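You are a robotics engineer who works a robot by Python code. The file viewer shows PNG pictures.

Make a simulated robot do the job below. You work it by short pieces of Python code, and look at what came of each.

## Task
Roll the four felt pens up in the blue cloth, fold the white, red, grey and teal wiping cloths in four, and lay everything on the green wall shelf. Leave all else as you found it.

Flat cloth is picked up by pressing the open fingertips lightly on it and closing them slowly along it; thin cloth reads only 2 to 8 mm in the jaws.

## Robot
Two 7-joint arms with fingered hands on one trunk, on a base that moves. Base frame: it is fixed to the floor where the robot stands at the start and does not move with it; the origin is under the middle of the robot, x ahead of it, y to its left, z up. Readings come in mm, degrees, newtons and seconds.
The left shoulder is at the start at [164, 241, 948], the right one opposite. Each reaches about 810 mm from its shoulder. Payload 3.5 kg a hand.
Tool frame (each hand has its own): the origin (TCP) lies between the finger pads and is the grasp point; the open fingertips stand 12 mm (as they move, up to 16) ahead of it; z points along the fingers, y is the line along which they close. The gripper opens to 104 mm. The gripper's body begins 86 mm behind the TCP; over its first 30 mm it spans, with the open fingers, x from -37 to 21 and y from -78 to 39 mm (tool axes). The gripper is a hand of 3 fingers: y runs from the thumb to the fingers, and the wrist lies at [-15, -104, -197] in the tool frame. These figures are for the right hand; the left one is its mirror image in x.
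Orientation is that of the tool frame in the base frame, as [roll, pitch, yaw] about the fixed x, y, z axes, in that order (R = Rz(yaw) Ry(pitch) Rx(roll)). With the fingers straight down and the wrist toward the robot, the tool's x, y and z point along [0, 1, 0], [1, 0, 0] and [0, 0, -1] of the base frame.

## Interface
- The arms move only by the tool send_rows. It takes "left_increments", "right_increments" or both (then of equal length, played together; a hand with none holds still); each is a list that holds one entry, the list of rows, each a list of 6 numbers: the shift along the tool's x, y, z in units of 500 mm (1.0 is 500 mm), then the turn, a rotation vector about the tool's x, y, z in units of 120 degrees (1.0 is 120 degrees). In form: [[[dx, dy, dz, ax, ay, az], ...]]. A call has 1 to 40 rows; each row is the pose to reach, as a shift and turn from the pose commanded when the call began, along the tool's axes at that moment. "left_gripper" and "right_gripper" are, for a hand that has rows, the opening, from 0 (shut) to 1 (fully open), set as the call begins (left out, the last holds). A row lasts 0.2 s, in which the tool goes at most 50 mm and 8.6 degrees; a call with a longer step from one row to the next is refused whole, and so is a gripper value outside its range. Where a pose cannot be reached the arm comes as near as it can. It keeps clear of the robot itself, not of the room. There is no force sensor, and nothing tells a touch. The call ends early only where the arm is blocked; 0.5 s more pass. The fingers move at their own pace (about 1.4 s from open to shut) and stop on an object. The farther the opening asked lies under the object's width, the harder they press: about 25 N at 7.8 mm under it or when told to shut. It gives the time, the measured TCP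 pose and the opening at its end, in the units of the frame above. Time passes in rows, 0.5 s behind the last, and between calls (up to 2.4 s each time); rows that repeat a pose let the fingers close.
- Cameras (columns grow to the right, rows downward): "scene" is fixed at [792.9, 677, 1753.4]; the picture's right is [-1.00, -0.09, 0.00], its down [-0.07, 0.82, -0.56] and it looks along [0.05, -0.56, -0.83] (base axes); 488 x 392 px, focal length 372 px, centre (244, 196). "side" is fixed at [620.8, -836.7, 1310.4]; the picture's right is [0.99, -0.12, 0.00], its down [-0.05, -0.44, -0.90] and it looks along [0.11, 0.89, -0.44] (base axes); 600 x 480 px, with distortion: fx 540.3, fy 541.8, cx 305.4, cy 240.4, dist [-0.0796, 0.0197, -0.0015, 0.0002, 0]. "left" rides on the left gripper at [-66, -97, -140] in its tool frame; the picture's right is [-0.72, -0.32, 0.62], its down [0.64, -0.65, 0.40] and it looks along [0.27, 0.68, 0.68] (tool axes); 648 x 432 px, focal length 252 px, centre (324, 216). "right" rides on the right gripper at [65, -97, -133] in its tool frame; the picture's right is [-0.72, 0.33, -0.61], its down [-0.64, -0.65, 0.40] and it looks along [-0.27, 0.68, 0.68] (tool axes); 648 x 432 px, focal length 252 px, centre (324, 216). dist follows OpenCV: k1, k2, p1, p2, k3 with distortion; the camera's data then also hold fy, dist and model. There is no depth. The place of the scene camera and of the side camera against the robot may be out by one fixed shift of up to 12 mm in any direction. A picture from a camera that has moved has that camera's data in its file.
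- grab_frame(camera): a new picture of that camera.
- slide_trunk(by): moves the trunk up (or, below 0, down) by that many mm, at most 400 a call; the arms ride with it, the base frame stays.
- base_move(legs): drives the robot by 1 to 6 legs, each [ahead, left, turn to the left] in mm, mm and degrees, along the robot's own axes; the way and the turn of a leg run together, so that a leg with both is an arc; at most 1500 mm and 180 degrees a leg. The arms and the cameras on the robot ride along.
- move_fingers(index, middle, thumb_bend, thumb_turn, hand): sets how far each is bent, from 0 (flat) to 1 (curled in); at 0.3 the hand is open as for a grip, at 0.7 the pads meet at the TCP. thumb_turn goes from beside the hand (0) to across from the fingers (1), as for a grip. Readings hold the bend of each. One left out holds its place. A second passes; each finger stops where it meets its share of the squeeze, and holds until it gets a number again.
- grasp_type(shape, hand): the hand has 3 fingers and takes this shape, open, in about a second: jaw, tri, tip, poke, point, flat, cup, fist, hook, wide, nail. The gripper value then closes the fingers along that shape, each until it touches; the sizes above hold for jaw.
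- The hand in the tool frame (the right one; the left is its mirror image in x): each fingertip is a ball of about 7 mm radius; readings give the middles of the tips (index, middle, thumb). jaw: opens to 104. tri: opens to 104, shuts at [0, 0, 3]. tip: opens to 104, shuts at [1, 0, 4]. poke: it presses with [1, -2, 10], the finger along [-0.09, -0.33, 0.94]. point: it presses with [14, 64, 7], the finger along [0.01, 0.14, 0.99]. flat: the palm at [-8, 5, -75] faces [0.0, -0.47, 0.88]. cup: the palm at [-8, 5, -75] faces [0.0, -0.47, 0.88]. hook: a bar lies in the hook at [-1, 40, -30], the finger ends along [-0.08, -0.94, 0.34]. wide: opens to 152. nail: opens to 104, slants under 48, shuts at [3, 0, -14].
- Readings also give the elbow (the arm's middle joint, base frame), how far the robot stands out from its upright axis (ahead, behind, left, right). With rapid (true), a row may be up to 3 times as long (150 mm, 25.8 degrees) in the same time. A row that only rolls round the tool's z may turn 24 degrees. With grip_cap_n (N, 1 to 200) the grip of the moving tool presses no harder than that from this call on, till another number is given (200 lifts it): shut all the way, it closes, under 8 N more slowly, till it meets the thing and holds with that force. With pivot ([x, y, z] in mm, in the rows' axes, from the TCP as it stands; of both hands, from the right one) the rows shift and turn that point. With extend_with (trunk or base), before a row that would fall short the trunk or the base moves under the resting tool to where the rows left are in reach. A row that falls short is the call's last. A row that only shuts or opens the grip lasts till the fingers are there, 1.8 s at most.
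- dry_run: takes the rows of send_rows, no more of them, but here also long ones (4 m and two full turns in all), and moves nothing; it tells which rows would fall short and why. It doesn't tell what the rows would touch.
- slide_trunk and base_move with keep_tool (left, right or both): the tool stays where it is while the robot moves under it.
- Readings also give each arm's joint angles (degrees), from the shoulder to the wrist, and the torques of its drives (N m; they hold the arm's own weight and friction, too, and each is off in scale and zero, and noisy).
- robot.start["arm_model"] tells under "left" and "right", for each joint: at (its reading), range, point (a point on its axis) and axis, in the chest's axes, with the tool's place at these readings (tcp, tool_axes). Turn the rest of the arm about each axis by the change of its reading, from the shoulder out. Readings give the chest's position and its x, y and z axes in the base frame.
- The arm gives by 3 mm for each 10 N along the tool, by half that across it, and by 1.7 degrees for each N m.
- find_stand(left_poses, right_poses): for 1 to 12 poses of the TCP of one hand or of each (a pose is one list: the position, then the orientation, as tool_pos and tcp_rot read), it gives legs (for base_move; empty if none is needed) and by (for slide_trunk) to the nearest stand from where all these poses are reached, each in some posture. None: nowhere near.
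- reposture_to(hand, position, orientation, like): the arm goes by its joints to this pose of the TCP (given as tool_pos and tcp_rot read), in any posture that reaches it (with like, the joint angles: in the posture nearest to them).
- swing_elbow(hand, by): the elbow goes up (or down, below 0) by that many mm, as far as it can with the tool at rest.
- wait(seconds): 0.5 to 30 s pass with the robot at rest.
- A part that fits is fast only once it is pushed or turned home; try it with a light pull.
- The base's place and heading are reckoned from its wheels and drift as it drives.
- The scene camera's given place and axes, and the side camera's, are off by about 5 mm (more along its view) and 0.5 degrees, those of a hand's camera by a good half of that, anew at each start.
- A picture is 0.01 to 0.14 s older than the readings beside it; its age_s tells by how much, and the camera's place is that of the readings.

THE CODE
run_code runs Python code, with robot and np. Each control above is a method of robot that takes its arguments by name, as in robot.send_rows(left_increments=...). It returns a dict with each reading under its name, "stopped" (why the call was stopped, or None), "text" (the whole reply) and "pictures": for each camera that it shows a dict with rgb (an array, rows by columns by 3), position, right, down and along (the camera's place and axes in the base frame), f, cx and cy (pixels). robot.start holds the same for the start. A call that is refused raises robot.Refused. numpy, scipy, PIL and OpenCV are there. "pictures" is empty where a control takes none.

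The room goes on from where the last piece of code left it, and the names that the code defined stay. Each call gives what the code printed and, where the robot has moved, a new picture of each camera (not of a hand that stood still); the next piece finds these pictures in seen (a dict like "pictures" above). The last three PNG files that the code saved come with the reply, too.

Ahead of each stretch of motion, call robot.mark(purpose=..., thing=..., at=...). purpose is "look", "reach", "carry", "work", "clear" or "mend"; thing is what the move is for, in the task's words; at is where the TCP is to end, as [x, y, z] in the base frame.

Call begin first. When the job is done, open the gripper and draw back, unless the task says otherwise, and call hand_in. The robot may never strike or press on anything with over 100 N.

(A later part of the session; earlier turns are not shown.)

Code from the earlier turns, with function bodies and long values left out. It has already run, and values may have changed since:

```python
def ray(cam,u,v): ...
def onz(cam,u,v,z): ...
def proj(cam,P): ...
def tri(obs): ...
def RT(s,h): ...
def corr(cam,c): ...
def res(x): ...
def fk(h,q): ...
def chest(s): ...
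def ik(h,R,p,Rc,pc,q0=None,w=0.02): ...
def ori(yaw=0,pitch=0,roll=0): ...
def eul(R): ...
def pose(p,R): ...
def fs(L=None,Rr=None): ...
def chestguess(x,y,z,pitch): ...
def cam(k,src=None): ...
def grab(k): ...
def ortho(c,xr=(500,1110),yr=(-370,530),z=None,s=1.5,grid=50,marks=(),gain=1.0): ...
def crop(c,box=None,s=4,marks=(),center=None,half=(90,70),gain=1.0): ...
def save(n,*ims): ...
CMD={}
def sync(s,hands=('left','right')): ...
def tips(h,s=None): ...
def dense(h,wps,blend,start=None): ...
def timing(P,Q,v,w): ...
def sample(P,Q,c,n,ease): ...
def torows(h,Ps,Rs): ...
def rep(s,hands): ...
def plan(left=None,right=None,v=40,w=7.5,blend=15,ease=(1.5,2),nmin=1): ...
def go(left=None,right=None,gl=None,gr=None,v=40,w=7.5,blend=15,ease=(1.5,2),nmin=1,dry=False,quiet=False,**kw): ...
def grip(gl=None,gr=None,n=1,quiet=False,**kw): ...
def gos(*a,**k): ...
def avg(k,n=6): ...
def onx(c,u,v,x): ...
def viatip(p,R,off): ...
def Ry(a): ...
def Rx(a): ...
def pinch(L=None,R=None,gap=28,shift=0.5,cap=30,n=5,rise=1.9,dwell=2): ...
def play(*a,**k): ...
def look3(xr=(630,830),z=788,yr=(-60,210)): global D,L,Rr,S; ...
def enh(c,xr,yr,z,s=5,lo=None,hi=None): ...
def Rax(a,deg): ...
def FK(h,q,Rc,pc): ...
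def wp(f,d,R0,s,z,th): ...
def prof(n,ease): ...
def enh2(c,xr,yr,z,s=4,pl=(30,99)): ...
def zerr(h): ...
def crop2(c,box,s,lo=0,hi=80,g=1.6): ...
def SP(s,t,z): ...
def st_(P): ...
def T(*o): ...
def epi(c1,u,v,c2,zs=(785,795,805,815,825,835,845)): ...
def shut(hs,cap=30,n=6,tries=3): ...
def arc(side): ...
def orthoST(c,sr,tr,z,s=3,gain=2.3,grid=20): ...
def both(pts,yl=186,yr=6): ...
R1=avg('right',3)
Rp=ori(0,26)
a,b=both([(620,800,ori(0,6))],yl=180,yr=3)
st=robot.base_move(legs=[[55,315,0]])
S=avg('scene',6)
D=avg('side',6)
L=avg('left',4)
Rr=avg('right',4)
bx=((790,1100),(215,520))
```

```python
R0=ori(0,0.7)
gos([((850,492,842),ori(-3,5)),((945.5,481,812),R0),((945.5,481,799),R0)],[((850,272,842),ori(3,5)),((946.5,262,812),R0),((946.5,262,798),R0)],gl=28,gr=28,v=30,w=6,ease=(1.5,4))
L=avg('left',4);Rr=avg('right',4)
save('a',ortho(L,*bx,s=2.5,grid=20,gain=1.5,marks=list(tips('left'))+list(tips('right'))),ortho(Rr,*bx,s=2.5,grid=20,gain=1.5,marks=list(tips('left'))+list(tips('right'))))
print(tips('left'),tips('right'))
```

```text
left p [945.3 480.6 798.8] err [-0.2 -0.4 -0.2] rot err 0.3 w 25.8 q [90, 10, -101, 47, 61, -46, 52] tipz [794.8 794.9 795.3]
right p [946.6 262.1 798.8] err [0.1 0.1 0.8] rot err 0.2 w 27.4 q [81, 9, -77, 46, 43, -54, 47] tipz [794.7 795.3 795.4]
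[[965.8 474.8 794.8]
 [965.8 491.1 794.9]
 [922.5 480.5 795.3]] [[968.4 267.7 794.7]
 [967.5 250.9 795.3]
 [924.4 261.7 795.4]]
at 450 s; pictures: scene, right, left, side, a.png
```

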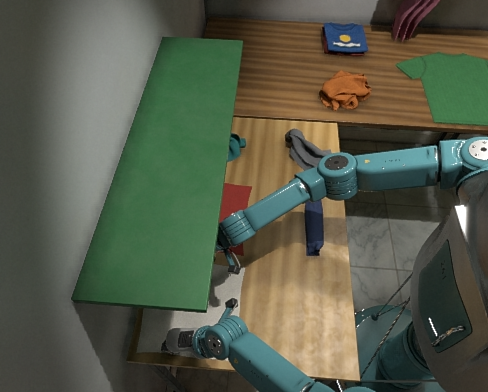

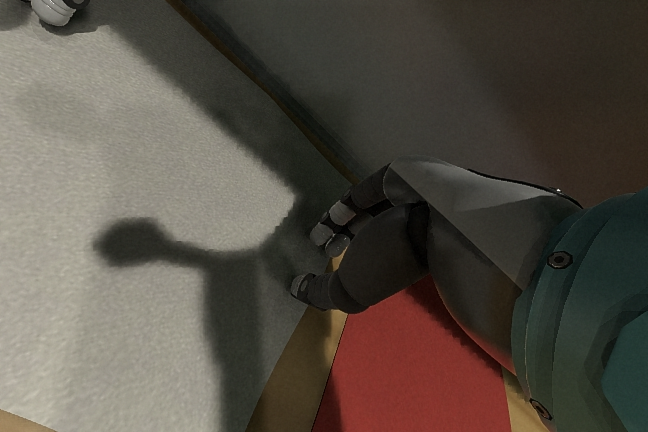

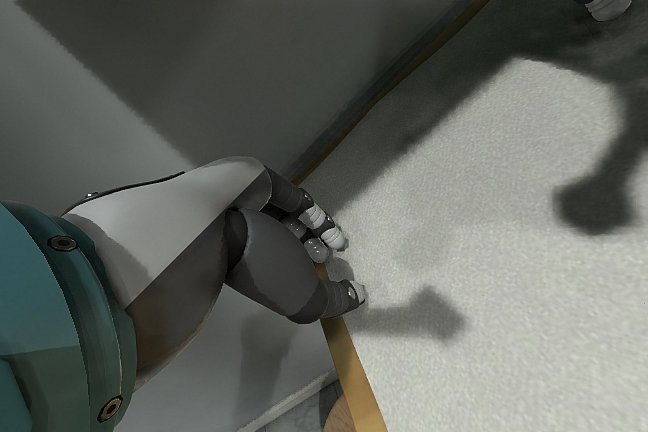

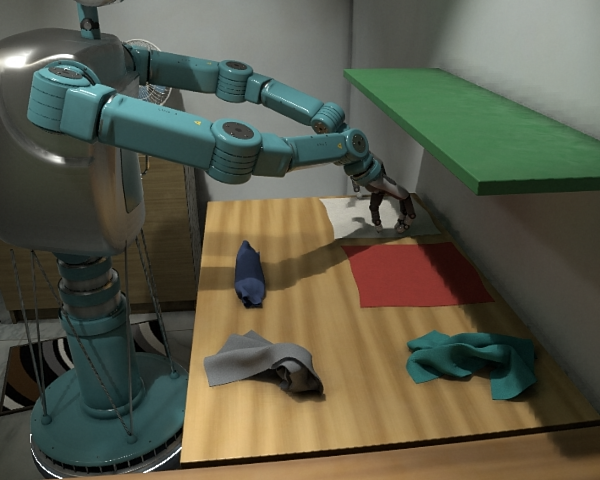

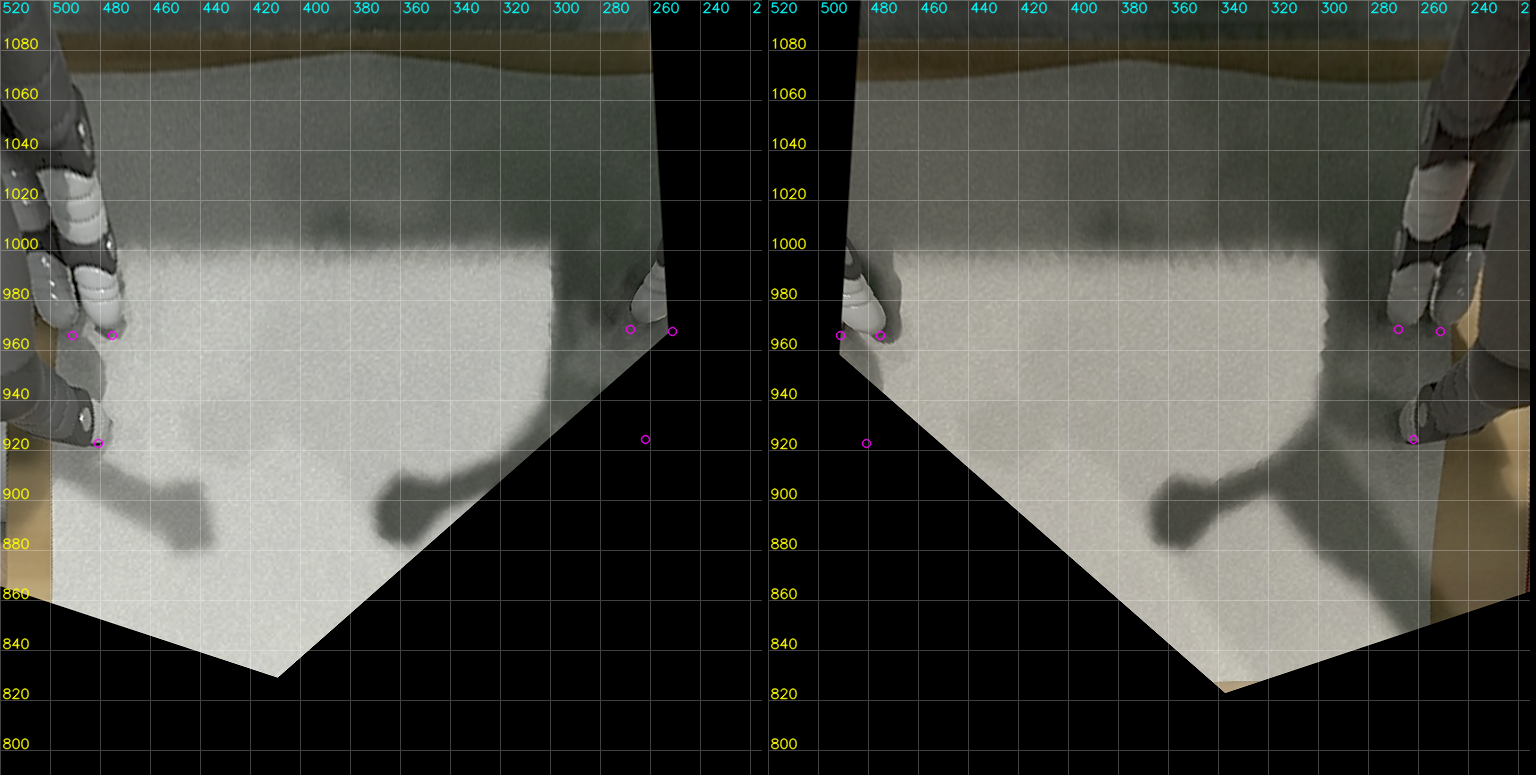

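```python
go([((947.3,481,791.2),R0)],[((946,262.5,790.0),R0)],v=4,ease=(1,2))
print(tips('left'),tips('right'))
pinch(L=1,R=1,gap=28,shift=0,n=6,dwell=3)
if max(st['left_gripper_width'],st['right_gripper_width'])>8: shut(['left','right'],n=3)
robot.mark(purpose='work',thing='white cloth',at=[712,371,797])
go([((940,481,818),ori(0,4))],[((939,262.5,817),ori(0,4))],v=7,ease=(4,2))
L=avg('left',3);Rr=avg('right',3);D=avg('side',4)
save('a',crop(L,(200,60,648,432),1.8,gain=1.6),crop(Rr,(0,60,448,432),1.8,gain=1.6))
```

```text
left p [947.3 481.4 793.8] err [0.  0.4 2.6] rot err 0.4 w 26.3 q [90, 9, -100, 44, 61, -45, 51] tipz [789.9 789.9 790.3]
right p [946.1 263.1 793. ] err [0.1 0.6 3. ] rot err 0.2 w 27.7 q [81, 8, -77, 44, 42, -54, 46] tipz [788.9 789.5 789.6]
[[967.9 475.6 789.9]
 [967.8 491.9 789.9]
 [924.5 481.3 790.3]] [[967.9 268.7 788.9]
 [967.1 251.9 789.5]
 [923.9 262.7 789.6]]
left w 0.0 tips [[-7.7, 2.8, 4.3], [13.1, -0.3, 2.3], [0.2, -7.6, 4.2]] err [0.  0.5 1.3]
right w 0.0 tips [[6.9, 1.7, 3.7], [-11.2, 2.1, 3.6], [-2.1, -0.5, 0.4]] err [0.1 0.  0.6]
left p [939.7 481.8 818.2] err [-0.3  0.8  0.2] rot err 0.3 w 0.0 q [94, 15, -104, 57, 56, -47, 62] tipz [814.1 815.9 813.5]
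right p [939.2 262.2 817.5] err [ 0.2 -0.3  0.5] rot err 0.3 w 0.0 q [82, 14, -79, 57, 40, -57, 54] tipz [816.1 813.9 817.8]
at 456 s; pictures: scene, right, left, side, a.png
```

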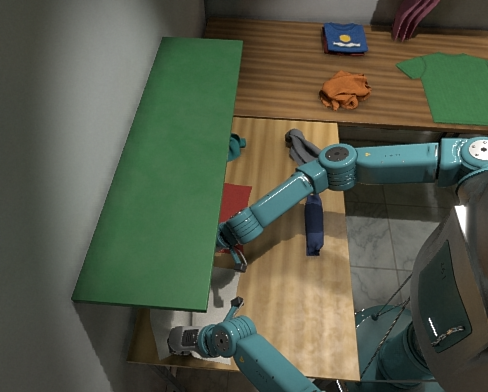

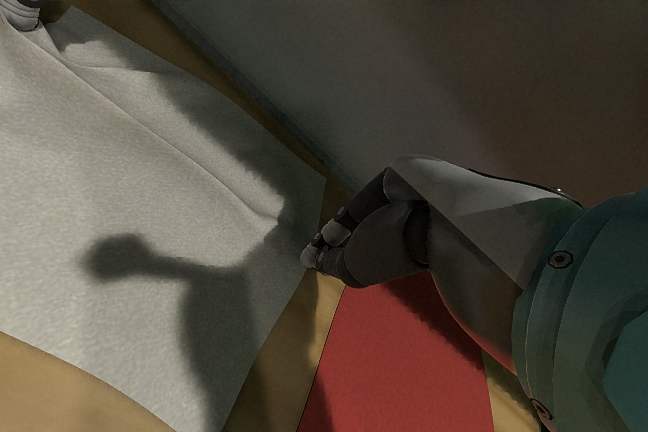

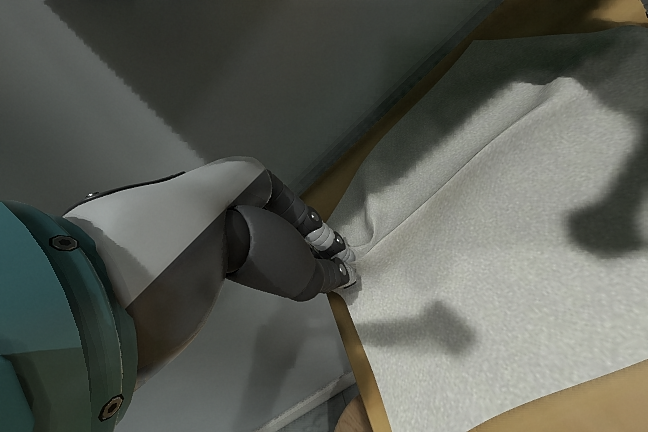

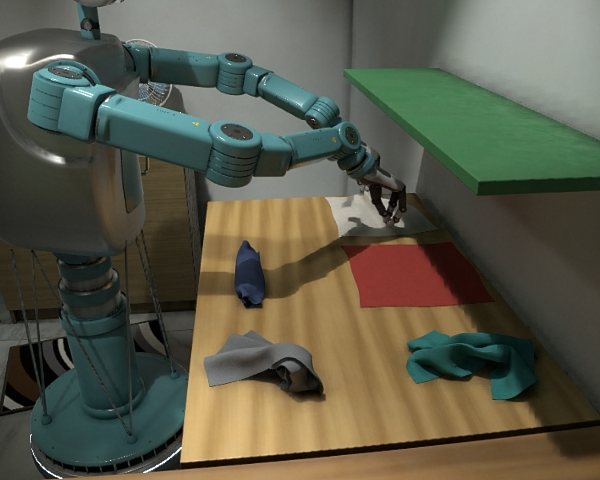

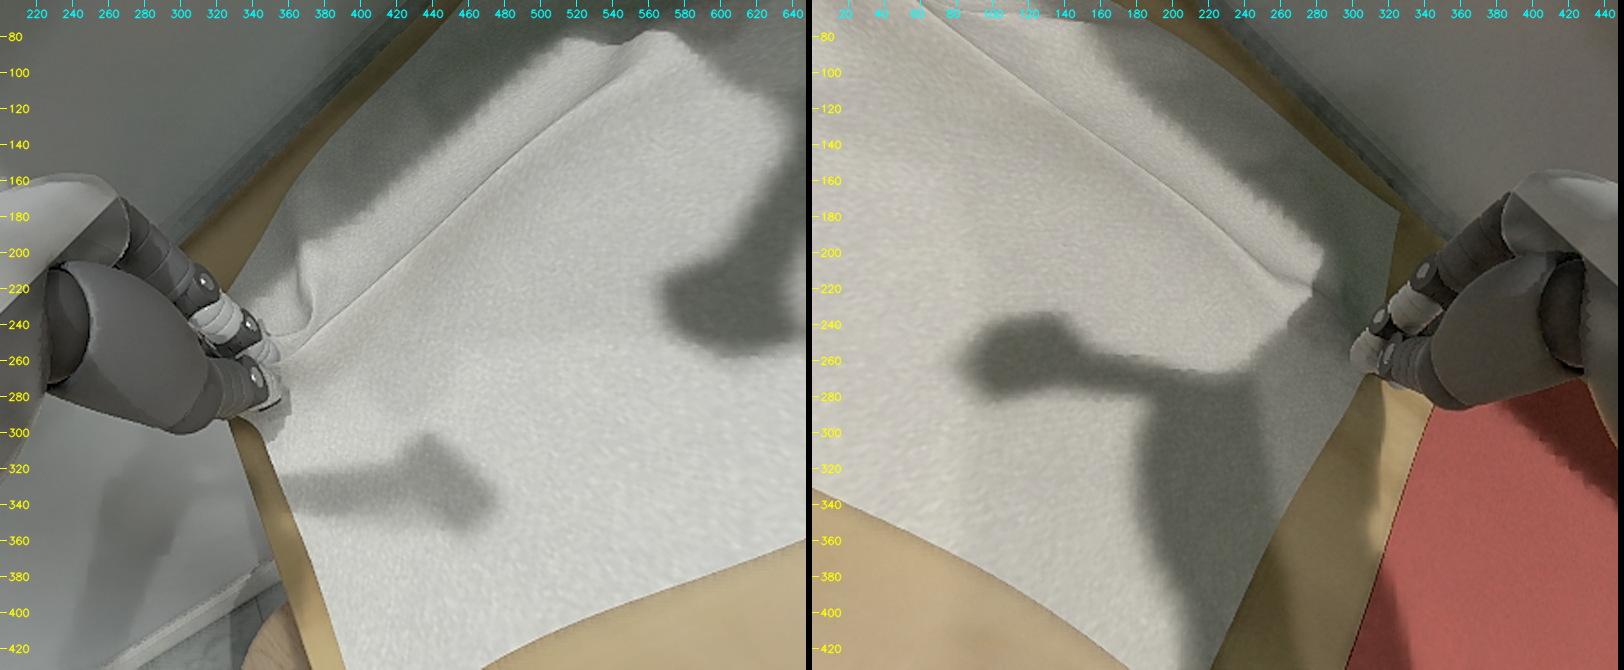

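```python
L=avg('left',4);Rr=avg('right',6);D=avg('side',6);S=avg('scene',4)
save('a',ortho(Rr,*bx,s=2.5,grid=20,gain=1.8),ortho(D,*bx,s=2.5,grid=20,gain=1.3))
save('b',ortho(L,*bx,s=2.5,grid=20,gain=1.8),ortho(S,*bx,s=2.5,grid=20,gain=1.3))
print(st['right_fingertips'],st['right_bend'])
```

```text
[[7.2, -1.0, 1.4], [-11.8, 3.2, 3.8], [-1.9, 1.5, -0.2]] [0.72, 0.71, 0.7, 1.0]
at 458 s; pictures: a.png, b.png
```

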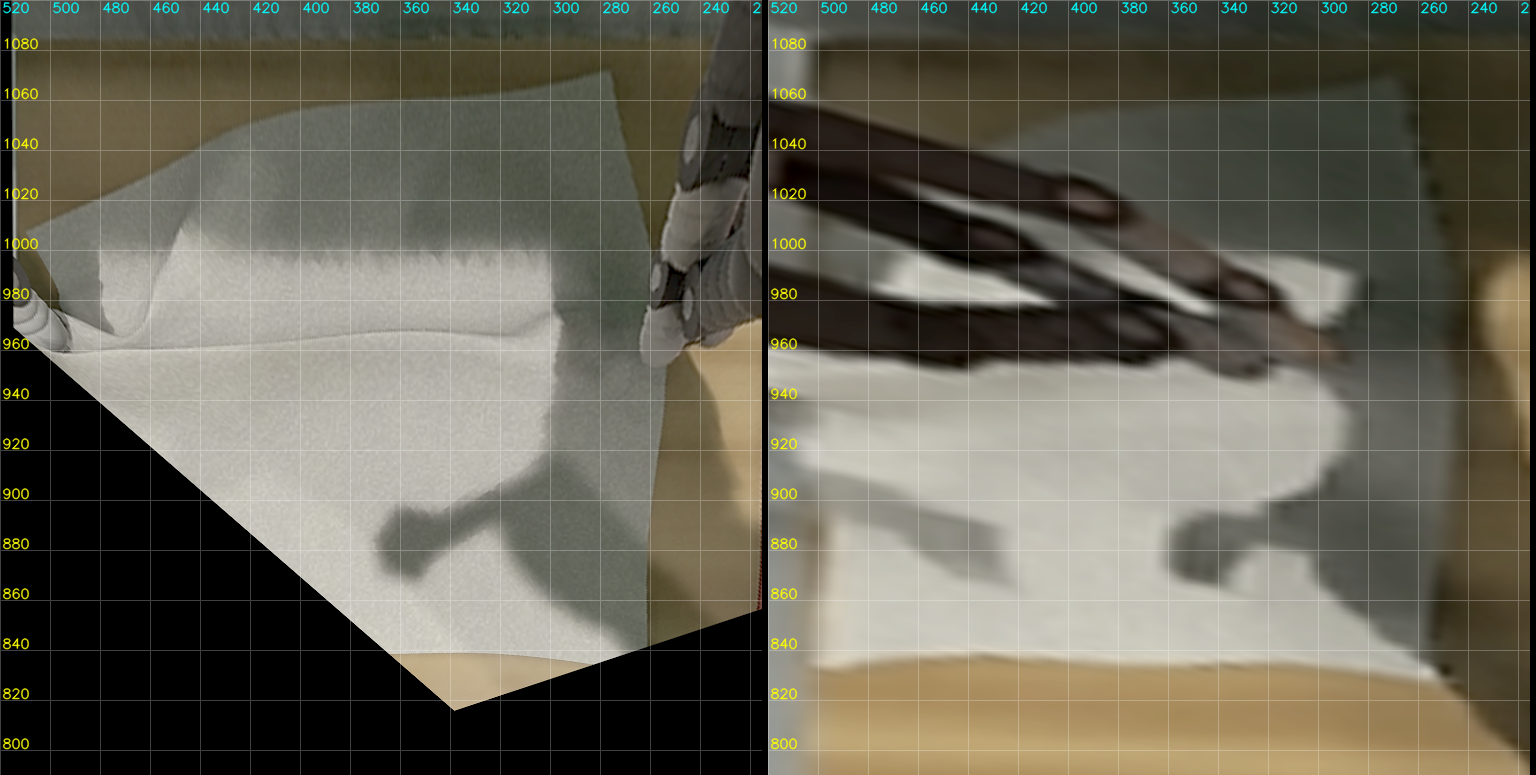

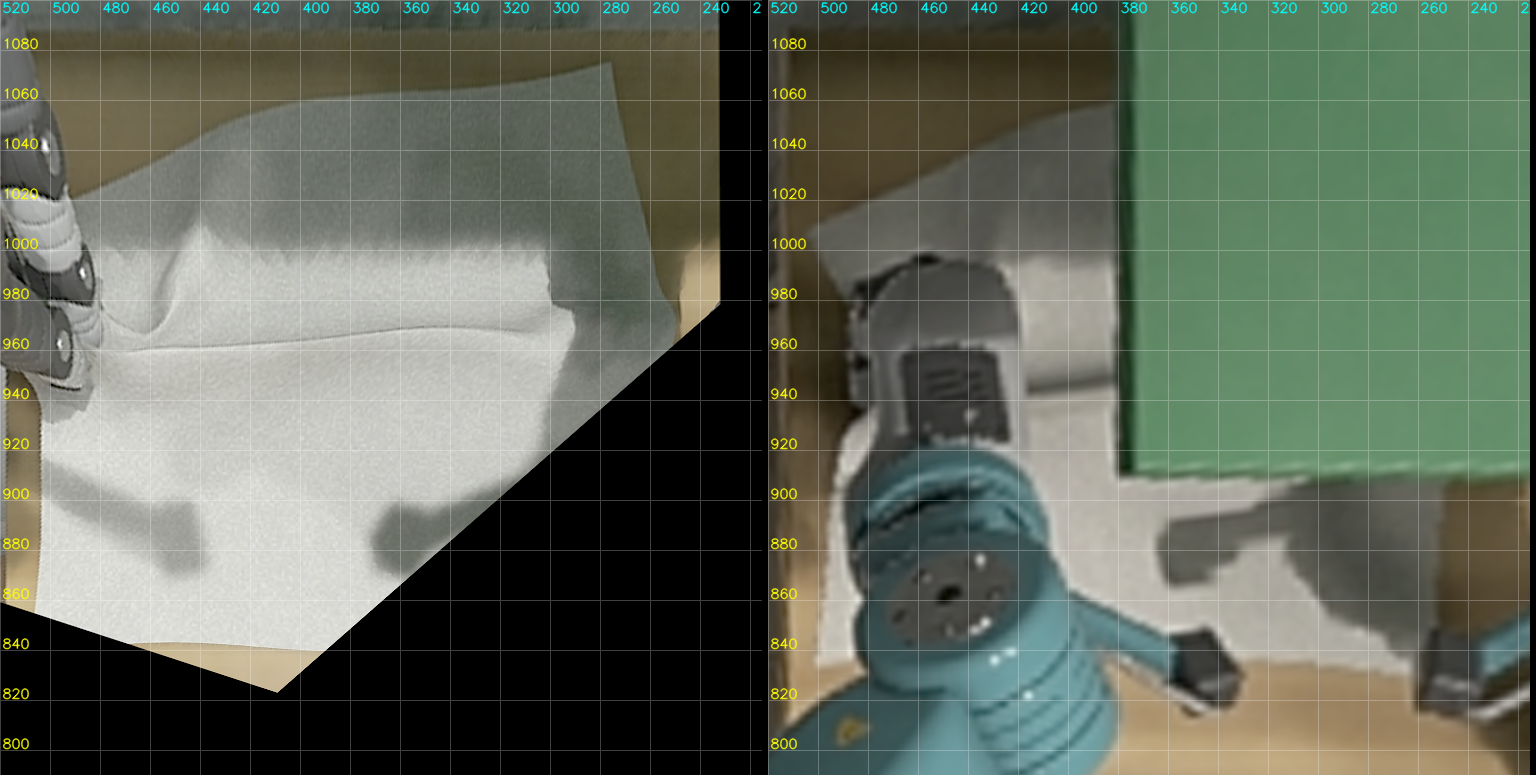

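```python
robot.mark(purpose='mend',thing='white cloth',at=[954,273,791])
go(None,[((950,270,812),R0)],gr=29,v=6,nmin=6,quiet=True)
go([((945,481,802),R0)],[((954,273,800),R0),((954,273,790.4),R0)],v=5,ease=(1,2))
print(tips('right'),zerr('right'))
pinch(R=1,gap=28,shift=0,n=6,dwell=3,cap=12)
if st['right_gripper_width']>8: shut(['right'],n=3,cap=12)
go([((942,481,818),ori(0,4))],[((946,272,817),ori(0,4))],v=7,ease=(4,2))
L=avg('left',3);Rr=avg('right',3);D=avg('side',4)
save('a',crop(L,(200,0,648,432),1.8,gain=1.6),crop(Rr,(0,0,448,432),1.8,gain=1.6))
print(st['right_fingertips'])
```

```text
left p [946.  481.2 803. ] err [1.  0.2 1. ] rot err 0.3 w 0.0 q [92, 10, -102, 47, 62, -46, 53] tipz [798.8 800.7 798.7]
right p [953.5 273.  792.6] err [-0.4  0.1  1.7] rot err 0.1 w 28.6 q [82, 4, -78, 37, 44, -52, 44] tipz [789.  789.3 789.9]
[[974.2 279.3 789. ]
 [974.8 262.2 789.3]
 [931.  273.6 789.9]] 1.7171974541698773
right w 0.0 tips [[4.3, 3.6, 3.4], [-11.4, 4.2, 3.3], [-1.1, -9.2, 3.7]] err [0.2 0.7 0.7]
left p [943.  481.1 818.6] err [1.  0.1 0.6] rot err 0.3 w 0.0 q [94, 14, -103, 56, 56, -47, 61] tipz [814.5 816.4 813.9]
right p [946.2 271.3 817.1] err [ 0.2 -0.7  0.1] rot err 0.1 w 0.0 q [82, 11, -78, 53, 39, -56, 52] tipz [812.9 813.6 812.7]
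[[6.4, 2.5, 4.4], [-11.2, 2.6, 3.7], [0.6, -7.3, 3.9]]
at 466 s; pictures: scene, right, left, side, a.png
```

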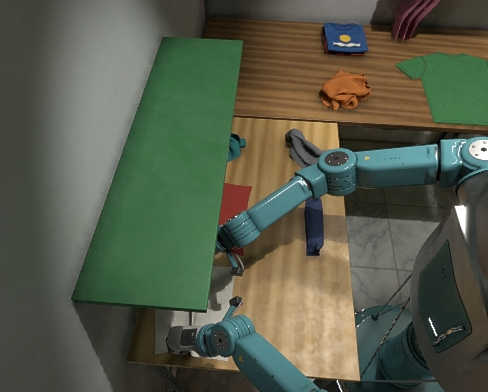

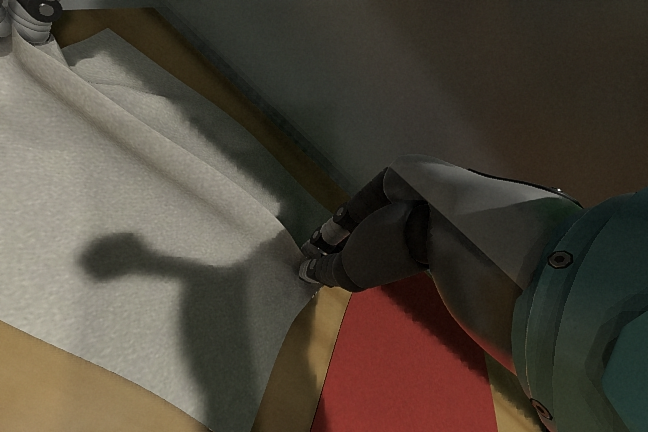

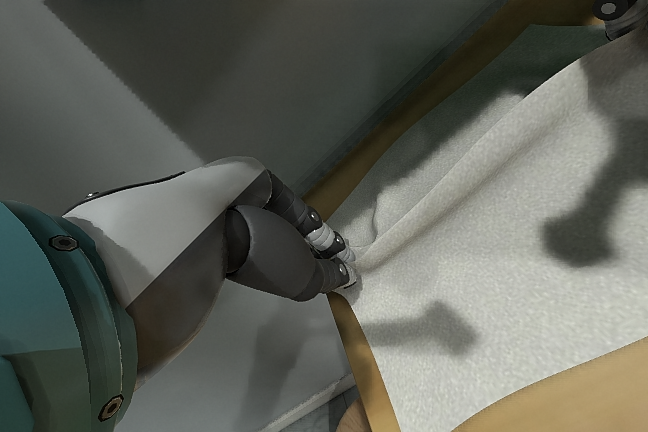

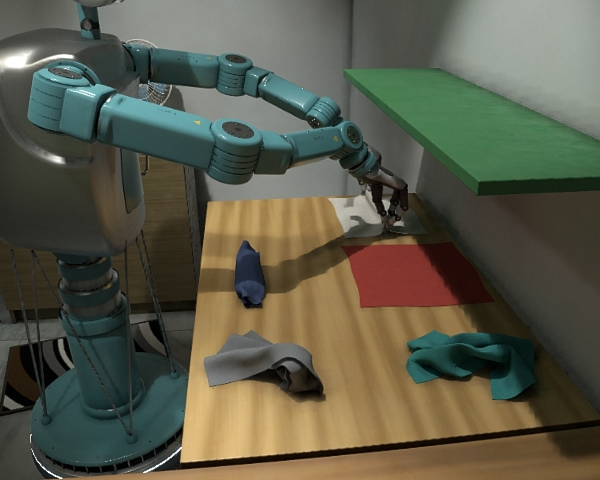

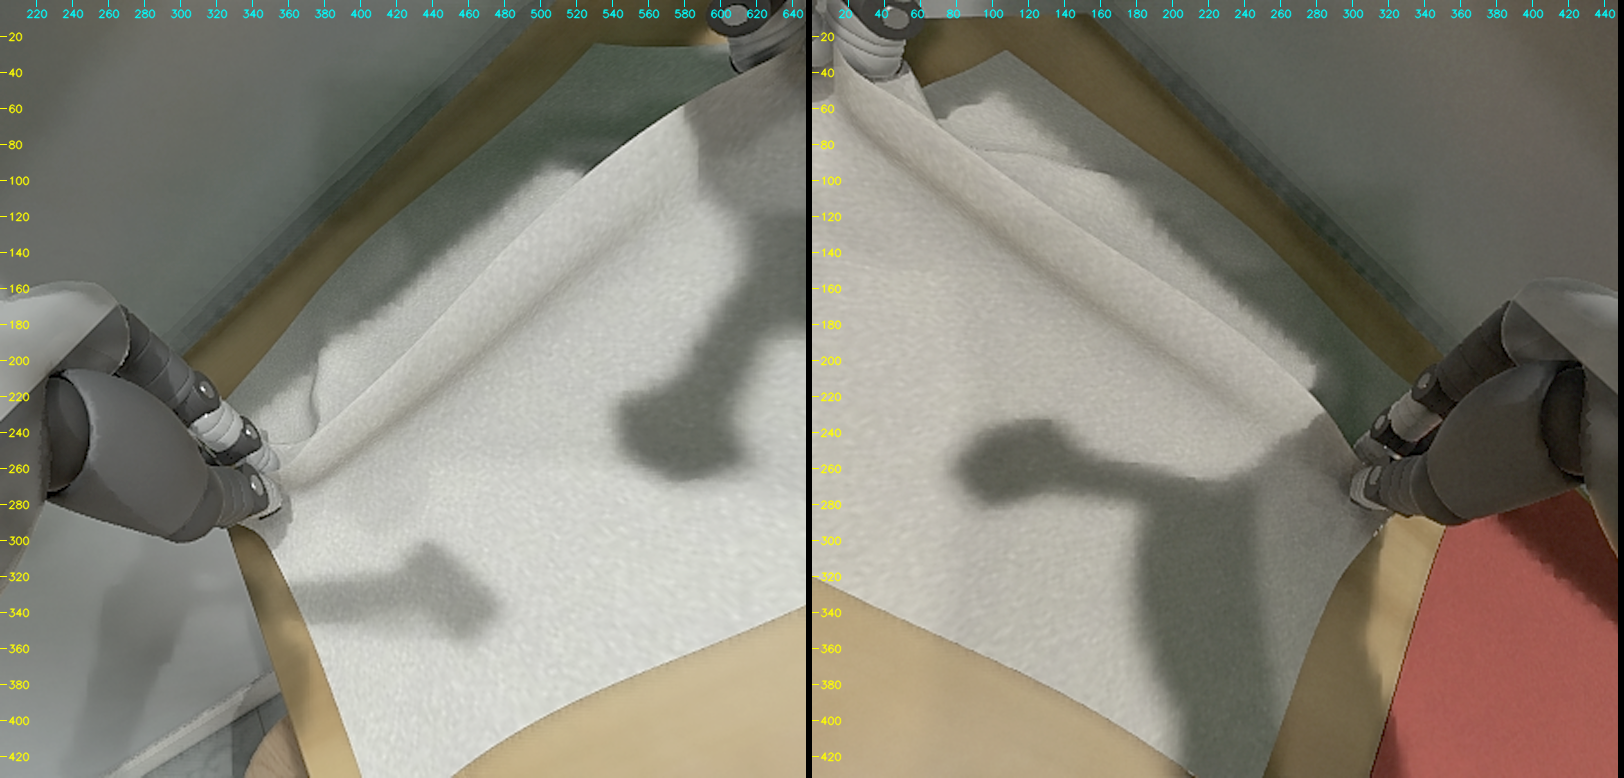

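```python
robot.mark(purpose='work',thing='white cloth',at=[712,371,797])
a,b=both([(918,858,ori(0,11)),(880,900,ori(0,15)),(850,922,ori(0,16))],yl=479,yr=267)
gos(a,b,v=16,w=4,ease=(2,3))
st=robot.wait(seconds=0.5)
L=avg('left',3);Rr=avg('right',3);D=avg('side',4);S=avg('scene',4)
save('a',crop(L,(200,0,648,432),1.8,gain=1.6),crop(Rr,(0,0,448,432),1.8,gain=1.6))
save('b',crop(D,(290,150,400,260),7,gain=1.3),crop(S,(190,240,290,380),5,gain=1.3))
```

```text
left p [851.1 478.8 922.8] err [ 1.1 -0.2  0.8] rot err 0.3 w 0.0 q [106, 32, -104, 104, 36, -67, 89] tipz [919.4 920.5 916.7]
right p [850.2 266.9 922.2] err [ 0.2 -0.1  0.2] rot err 0.3 w 0.0 q [85, 30, -78, 103, 27, -80, 73] tipz [918.6 919.4 916.5]
at 469 s; pictures: scene, right, left, side, a.png, b.png
```

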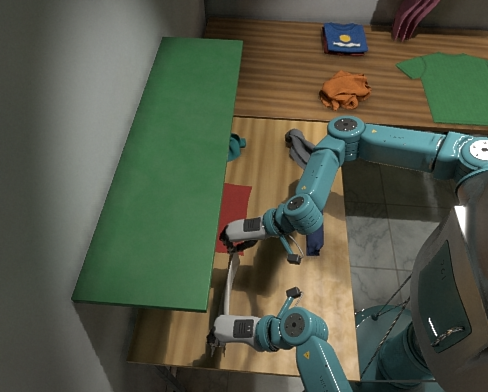

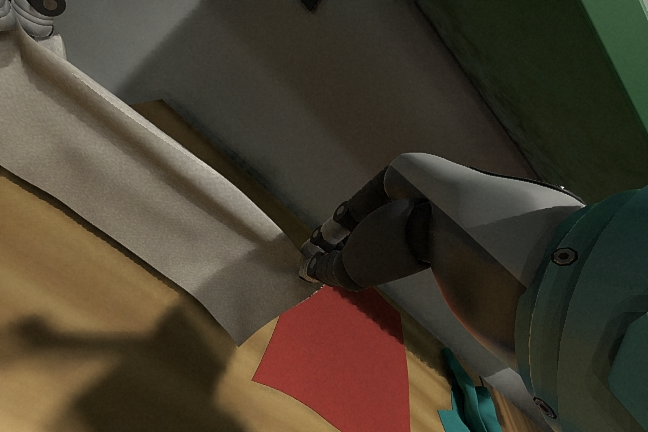

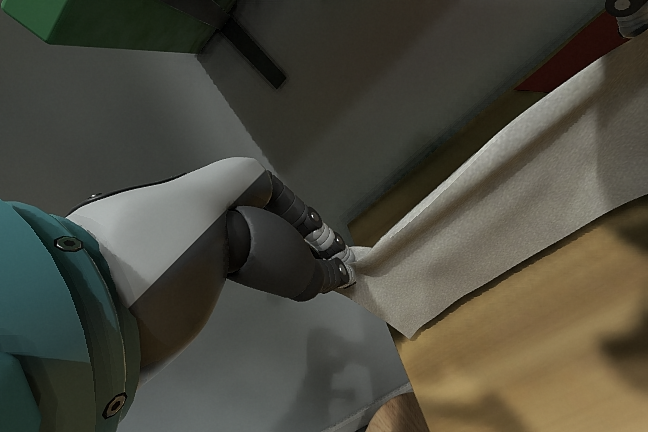

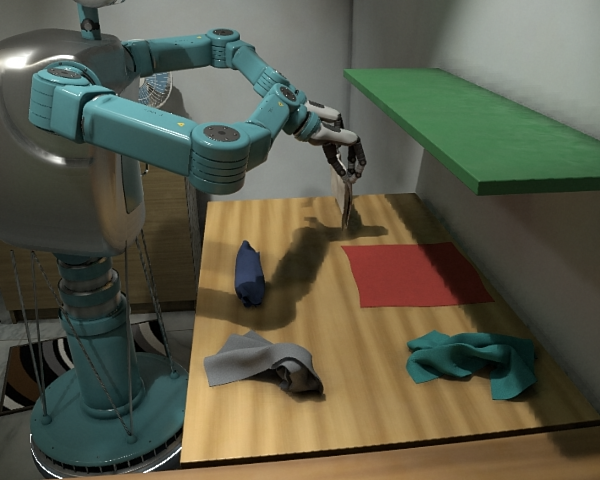

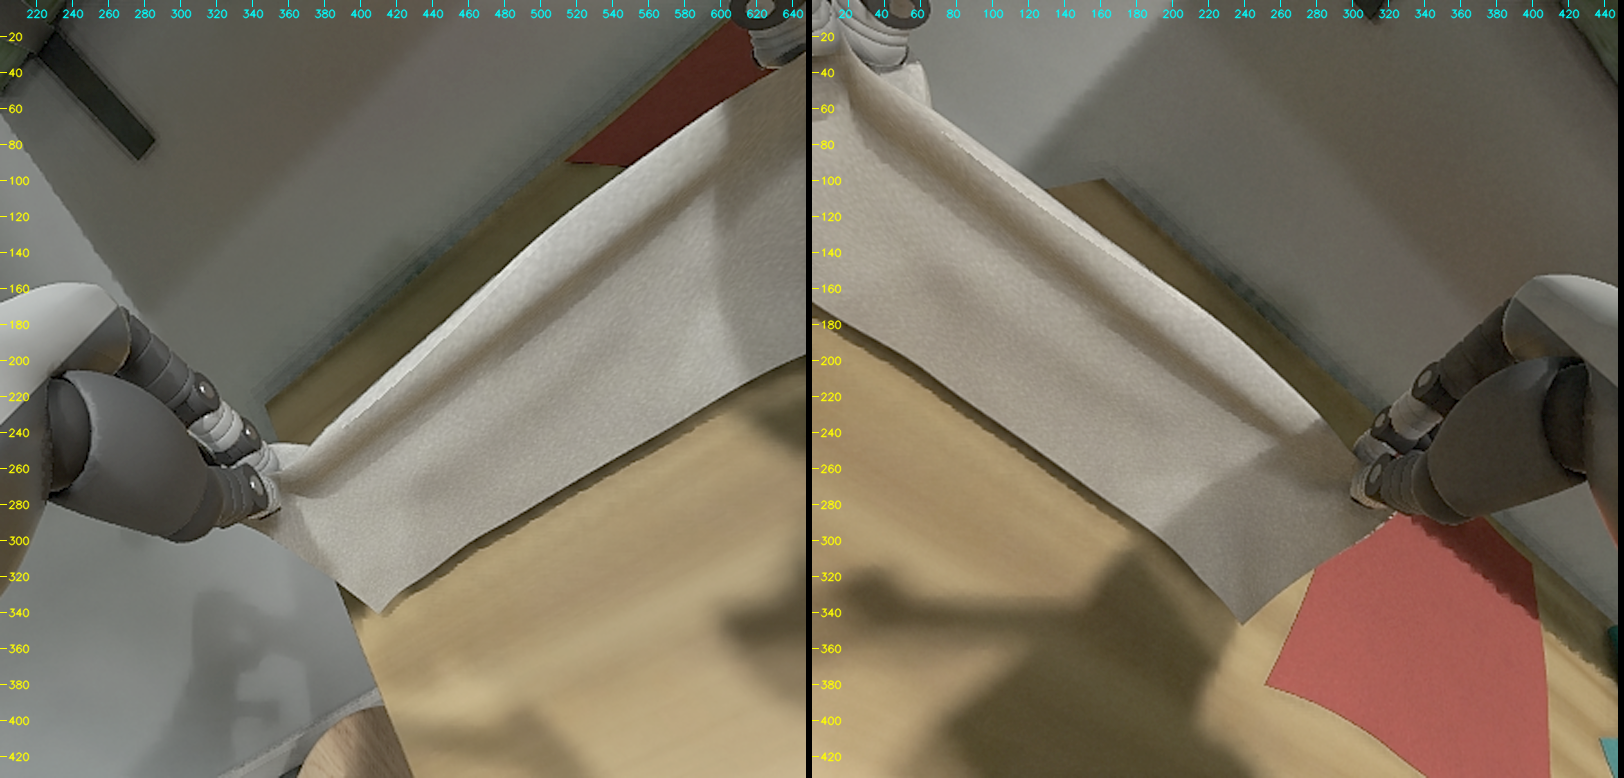

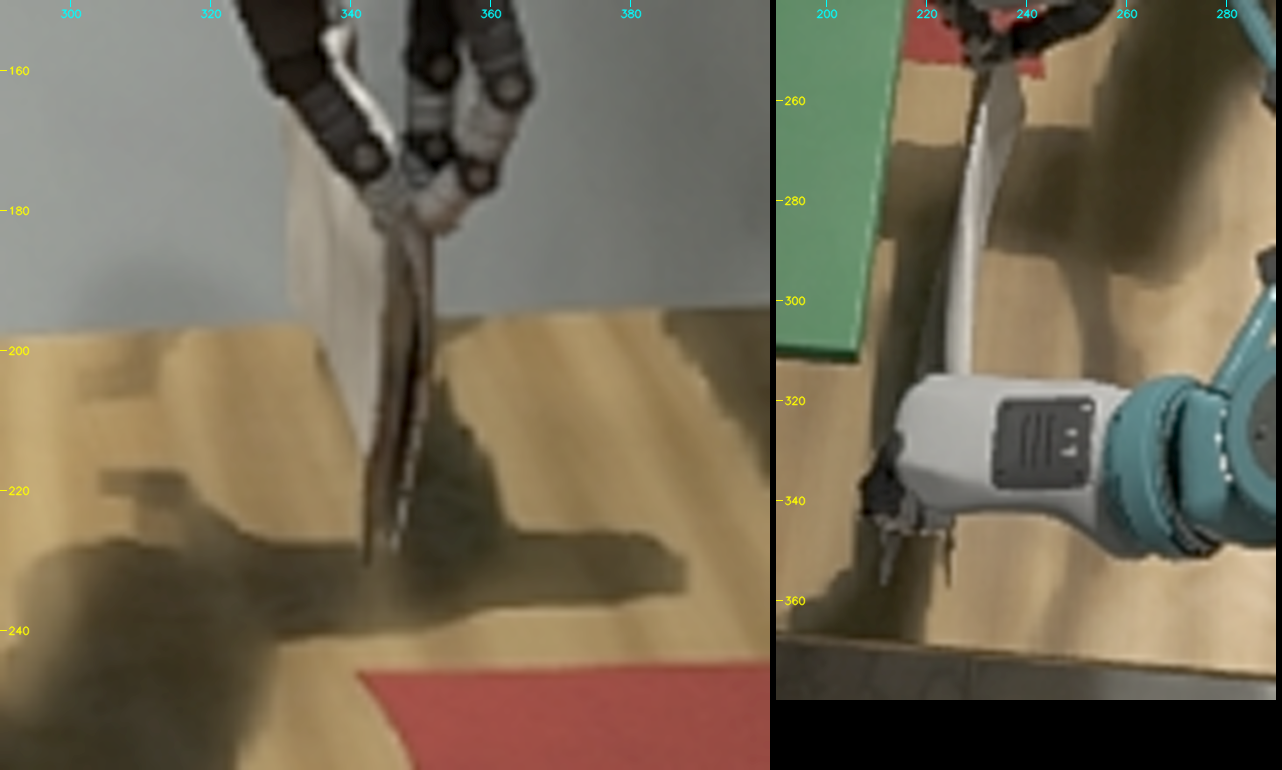

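```python
a,b=both([(828,906,ori(0,18)),(785,864,ori(0,20)),(742,822,ori(0,21)),(712,801,ori(0,21))],yl=479,yr=267)
gos(a,b,v=15,w=4,ease=(2,3))
L=avg('left',3);Rr=avg('right',3);D=avg('side',4);S=avg('scene',4)
bx=((660,900),(220,530))
save('a',ortho(L,*bx,s=2.5,grid=20,gain=1.5),ortho(Rr,*bx,s=2.5,grid=20,gain=1.5))
save('b',ortho(S,*bx,s=2.5,grid=20,gain=1.3),crop(D,(260,170,370,260),7,gain=1.3))
```

```text
left p [712.9 478.7 801.5] err [ 0.9 -0.3  0.5] rot err 0.4 w 0.0 q [87, 34, -117, 126, 2, -87, 111] tipz [798.4 799.3 794.9]
right p [711.9 267.3 801.2] err [-0.1  0.3  0.2] rot err 0.2 w 0.0 q [65, 35, -93, 125, -6, -90, 93] tipz [798.  798.7 794.9]
at 473 s; pictures: scene, right, left, side, a.png, b.png
```

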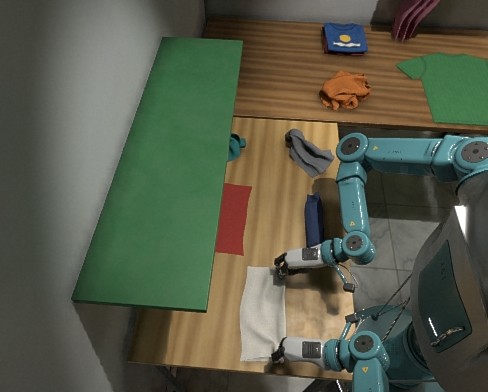

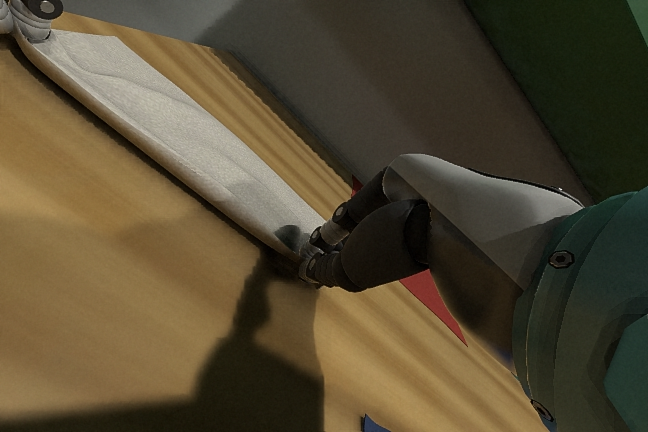

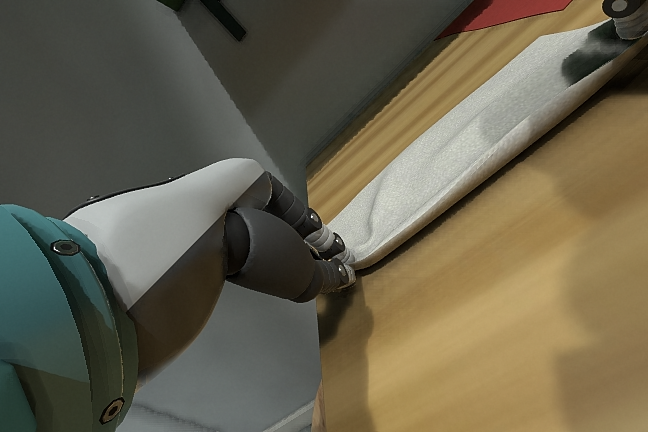

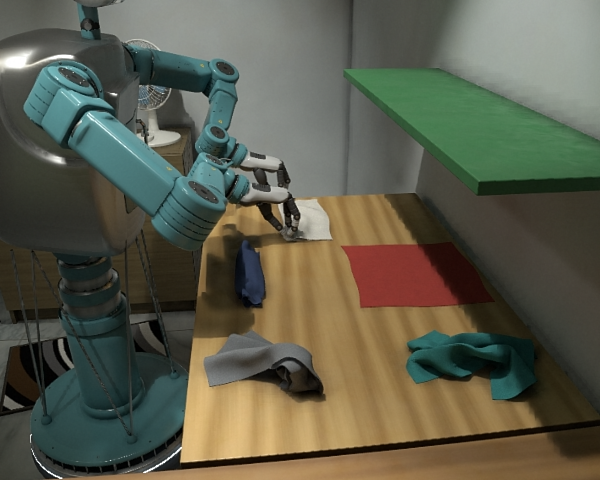

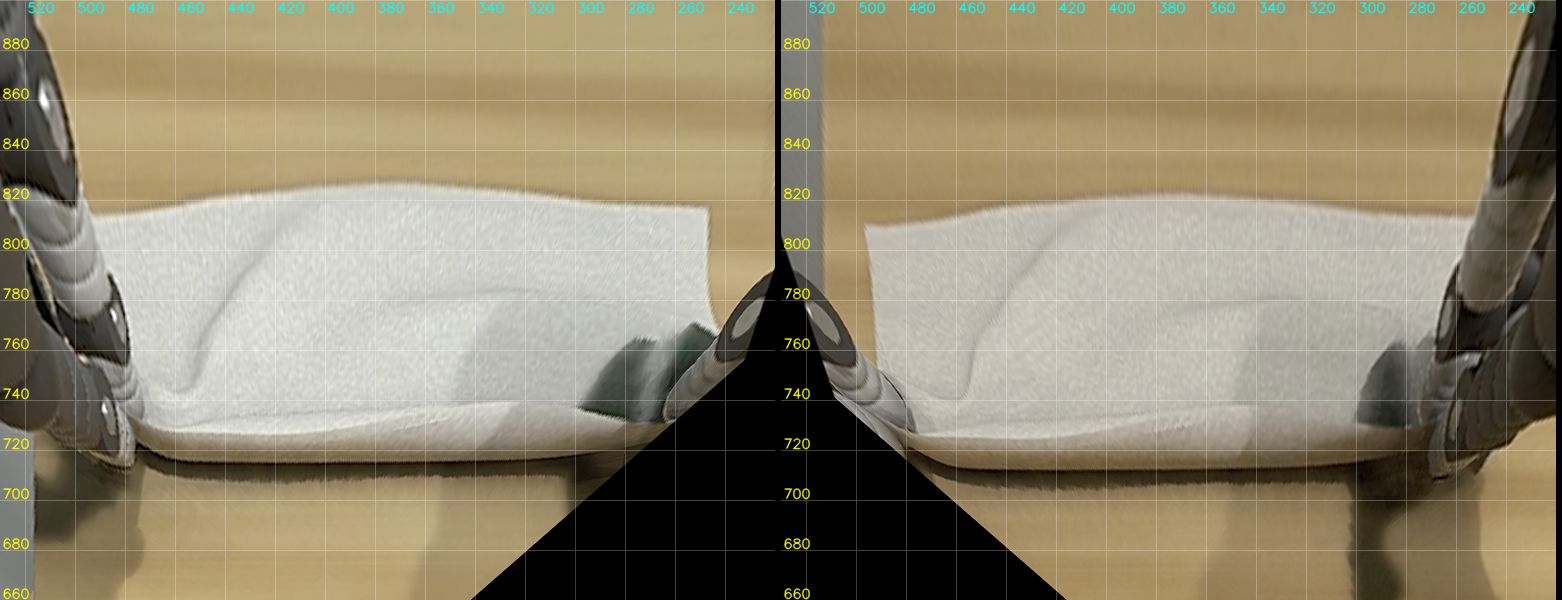

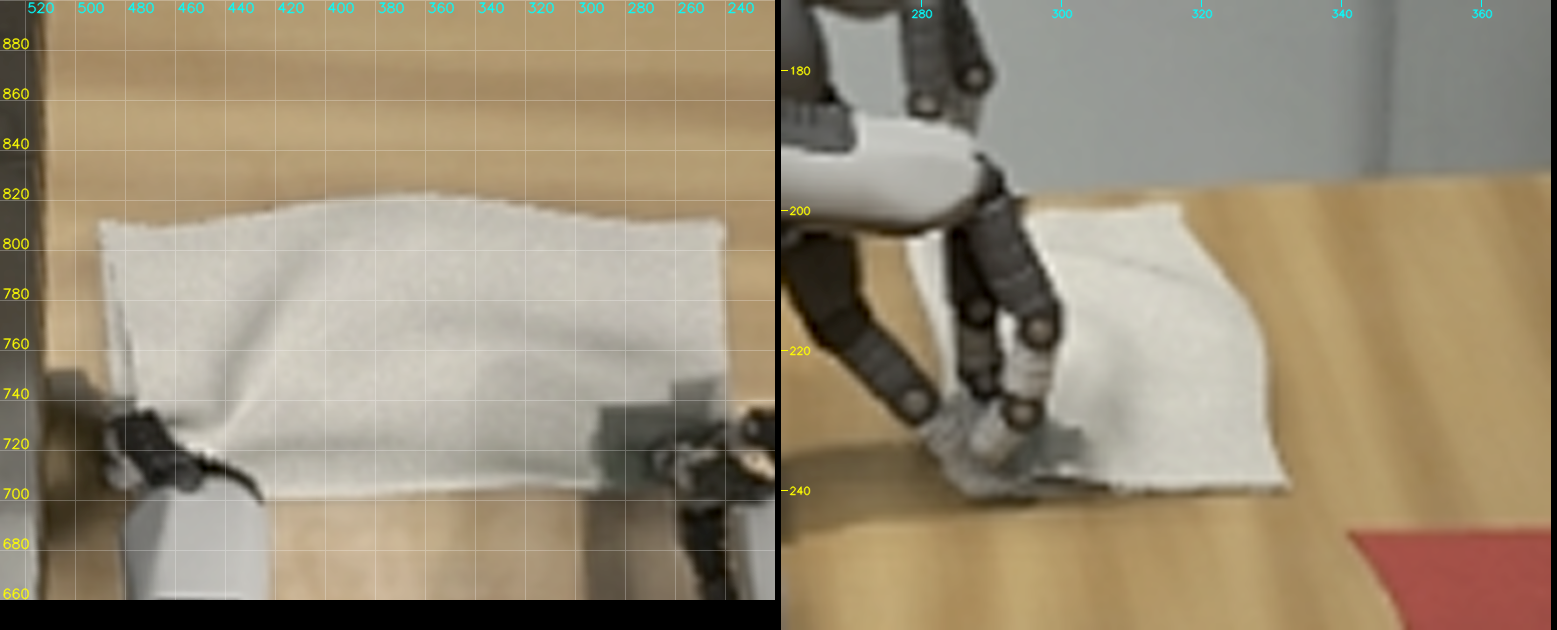

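```python
grip(gl=28,gr=28,n=4,quiet=True)
robot.mark(purpose='reach',thing='white cloth',at=[800,374,794])
RL=ori(-90,0.7);RR=ori(90,0.7)
gos([((706,482,832),ori(-3,18)),((760,450,855),ori(-50,8)),((800,385,840),RL)],[((706,265,832),ori(3,18)),((706,305,855),ori(50,8)),((710,365,840),RR)],v=25,w=8)
L=avg('left',3);Rr=avg('right',3);D=avg('side',4);S=avg('scene',4)
bx=((660,860),(220,530))
save('a',ortho(L,*bx,s=2.5,grid=20,gain=1.5),ortho(Rr,*bx,s=2.5,grid=20,gain=1.5))
save('b',ortho(S,*bx,s=2.5,grid=20,gain=1.3),crop(D,(260,170,370,260),6,gain=1.3))
```

```text
left p [800.5 385.  840.5] err [0.5 0.  0.5] rot err 0.3 w 27.7 q [111, 8, -136, 62, -11, 42, 100] tipz [836.3 836.3 837.8]
right p [709.4 365.4 840.4] err [-0.6  0.4  0.4] rot err 0.4 w 28.8 q [95, 26, -100, 92, 104, -43, -32] tipz [836.3 837.6 836.7]
at 478 s; pictures: scene, right, left, side, a.png, b.png
```

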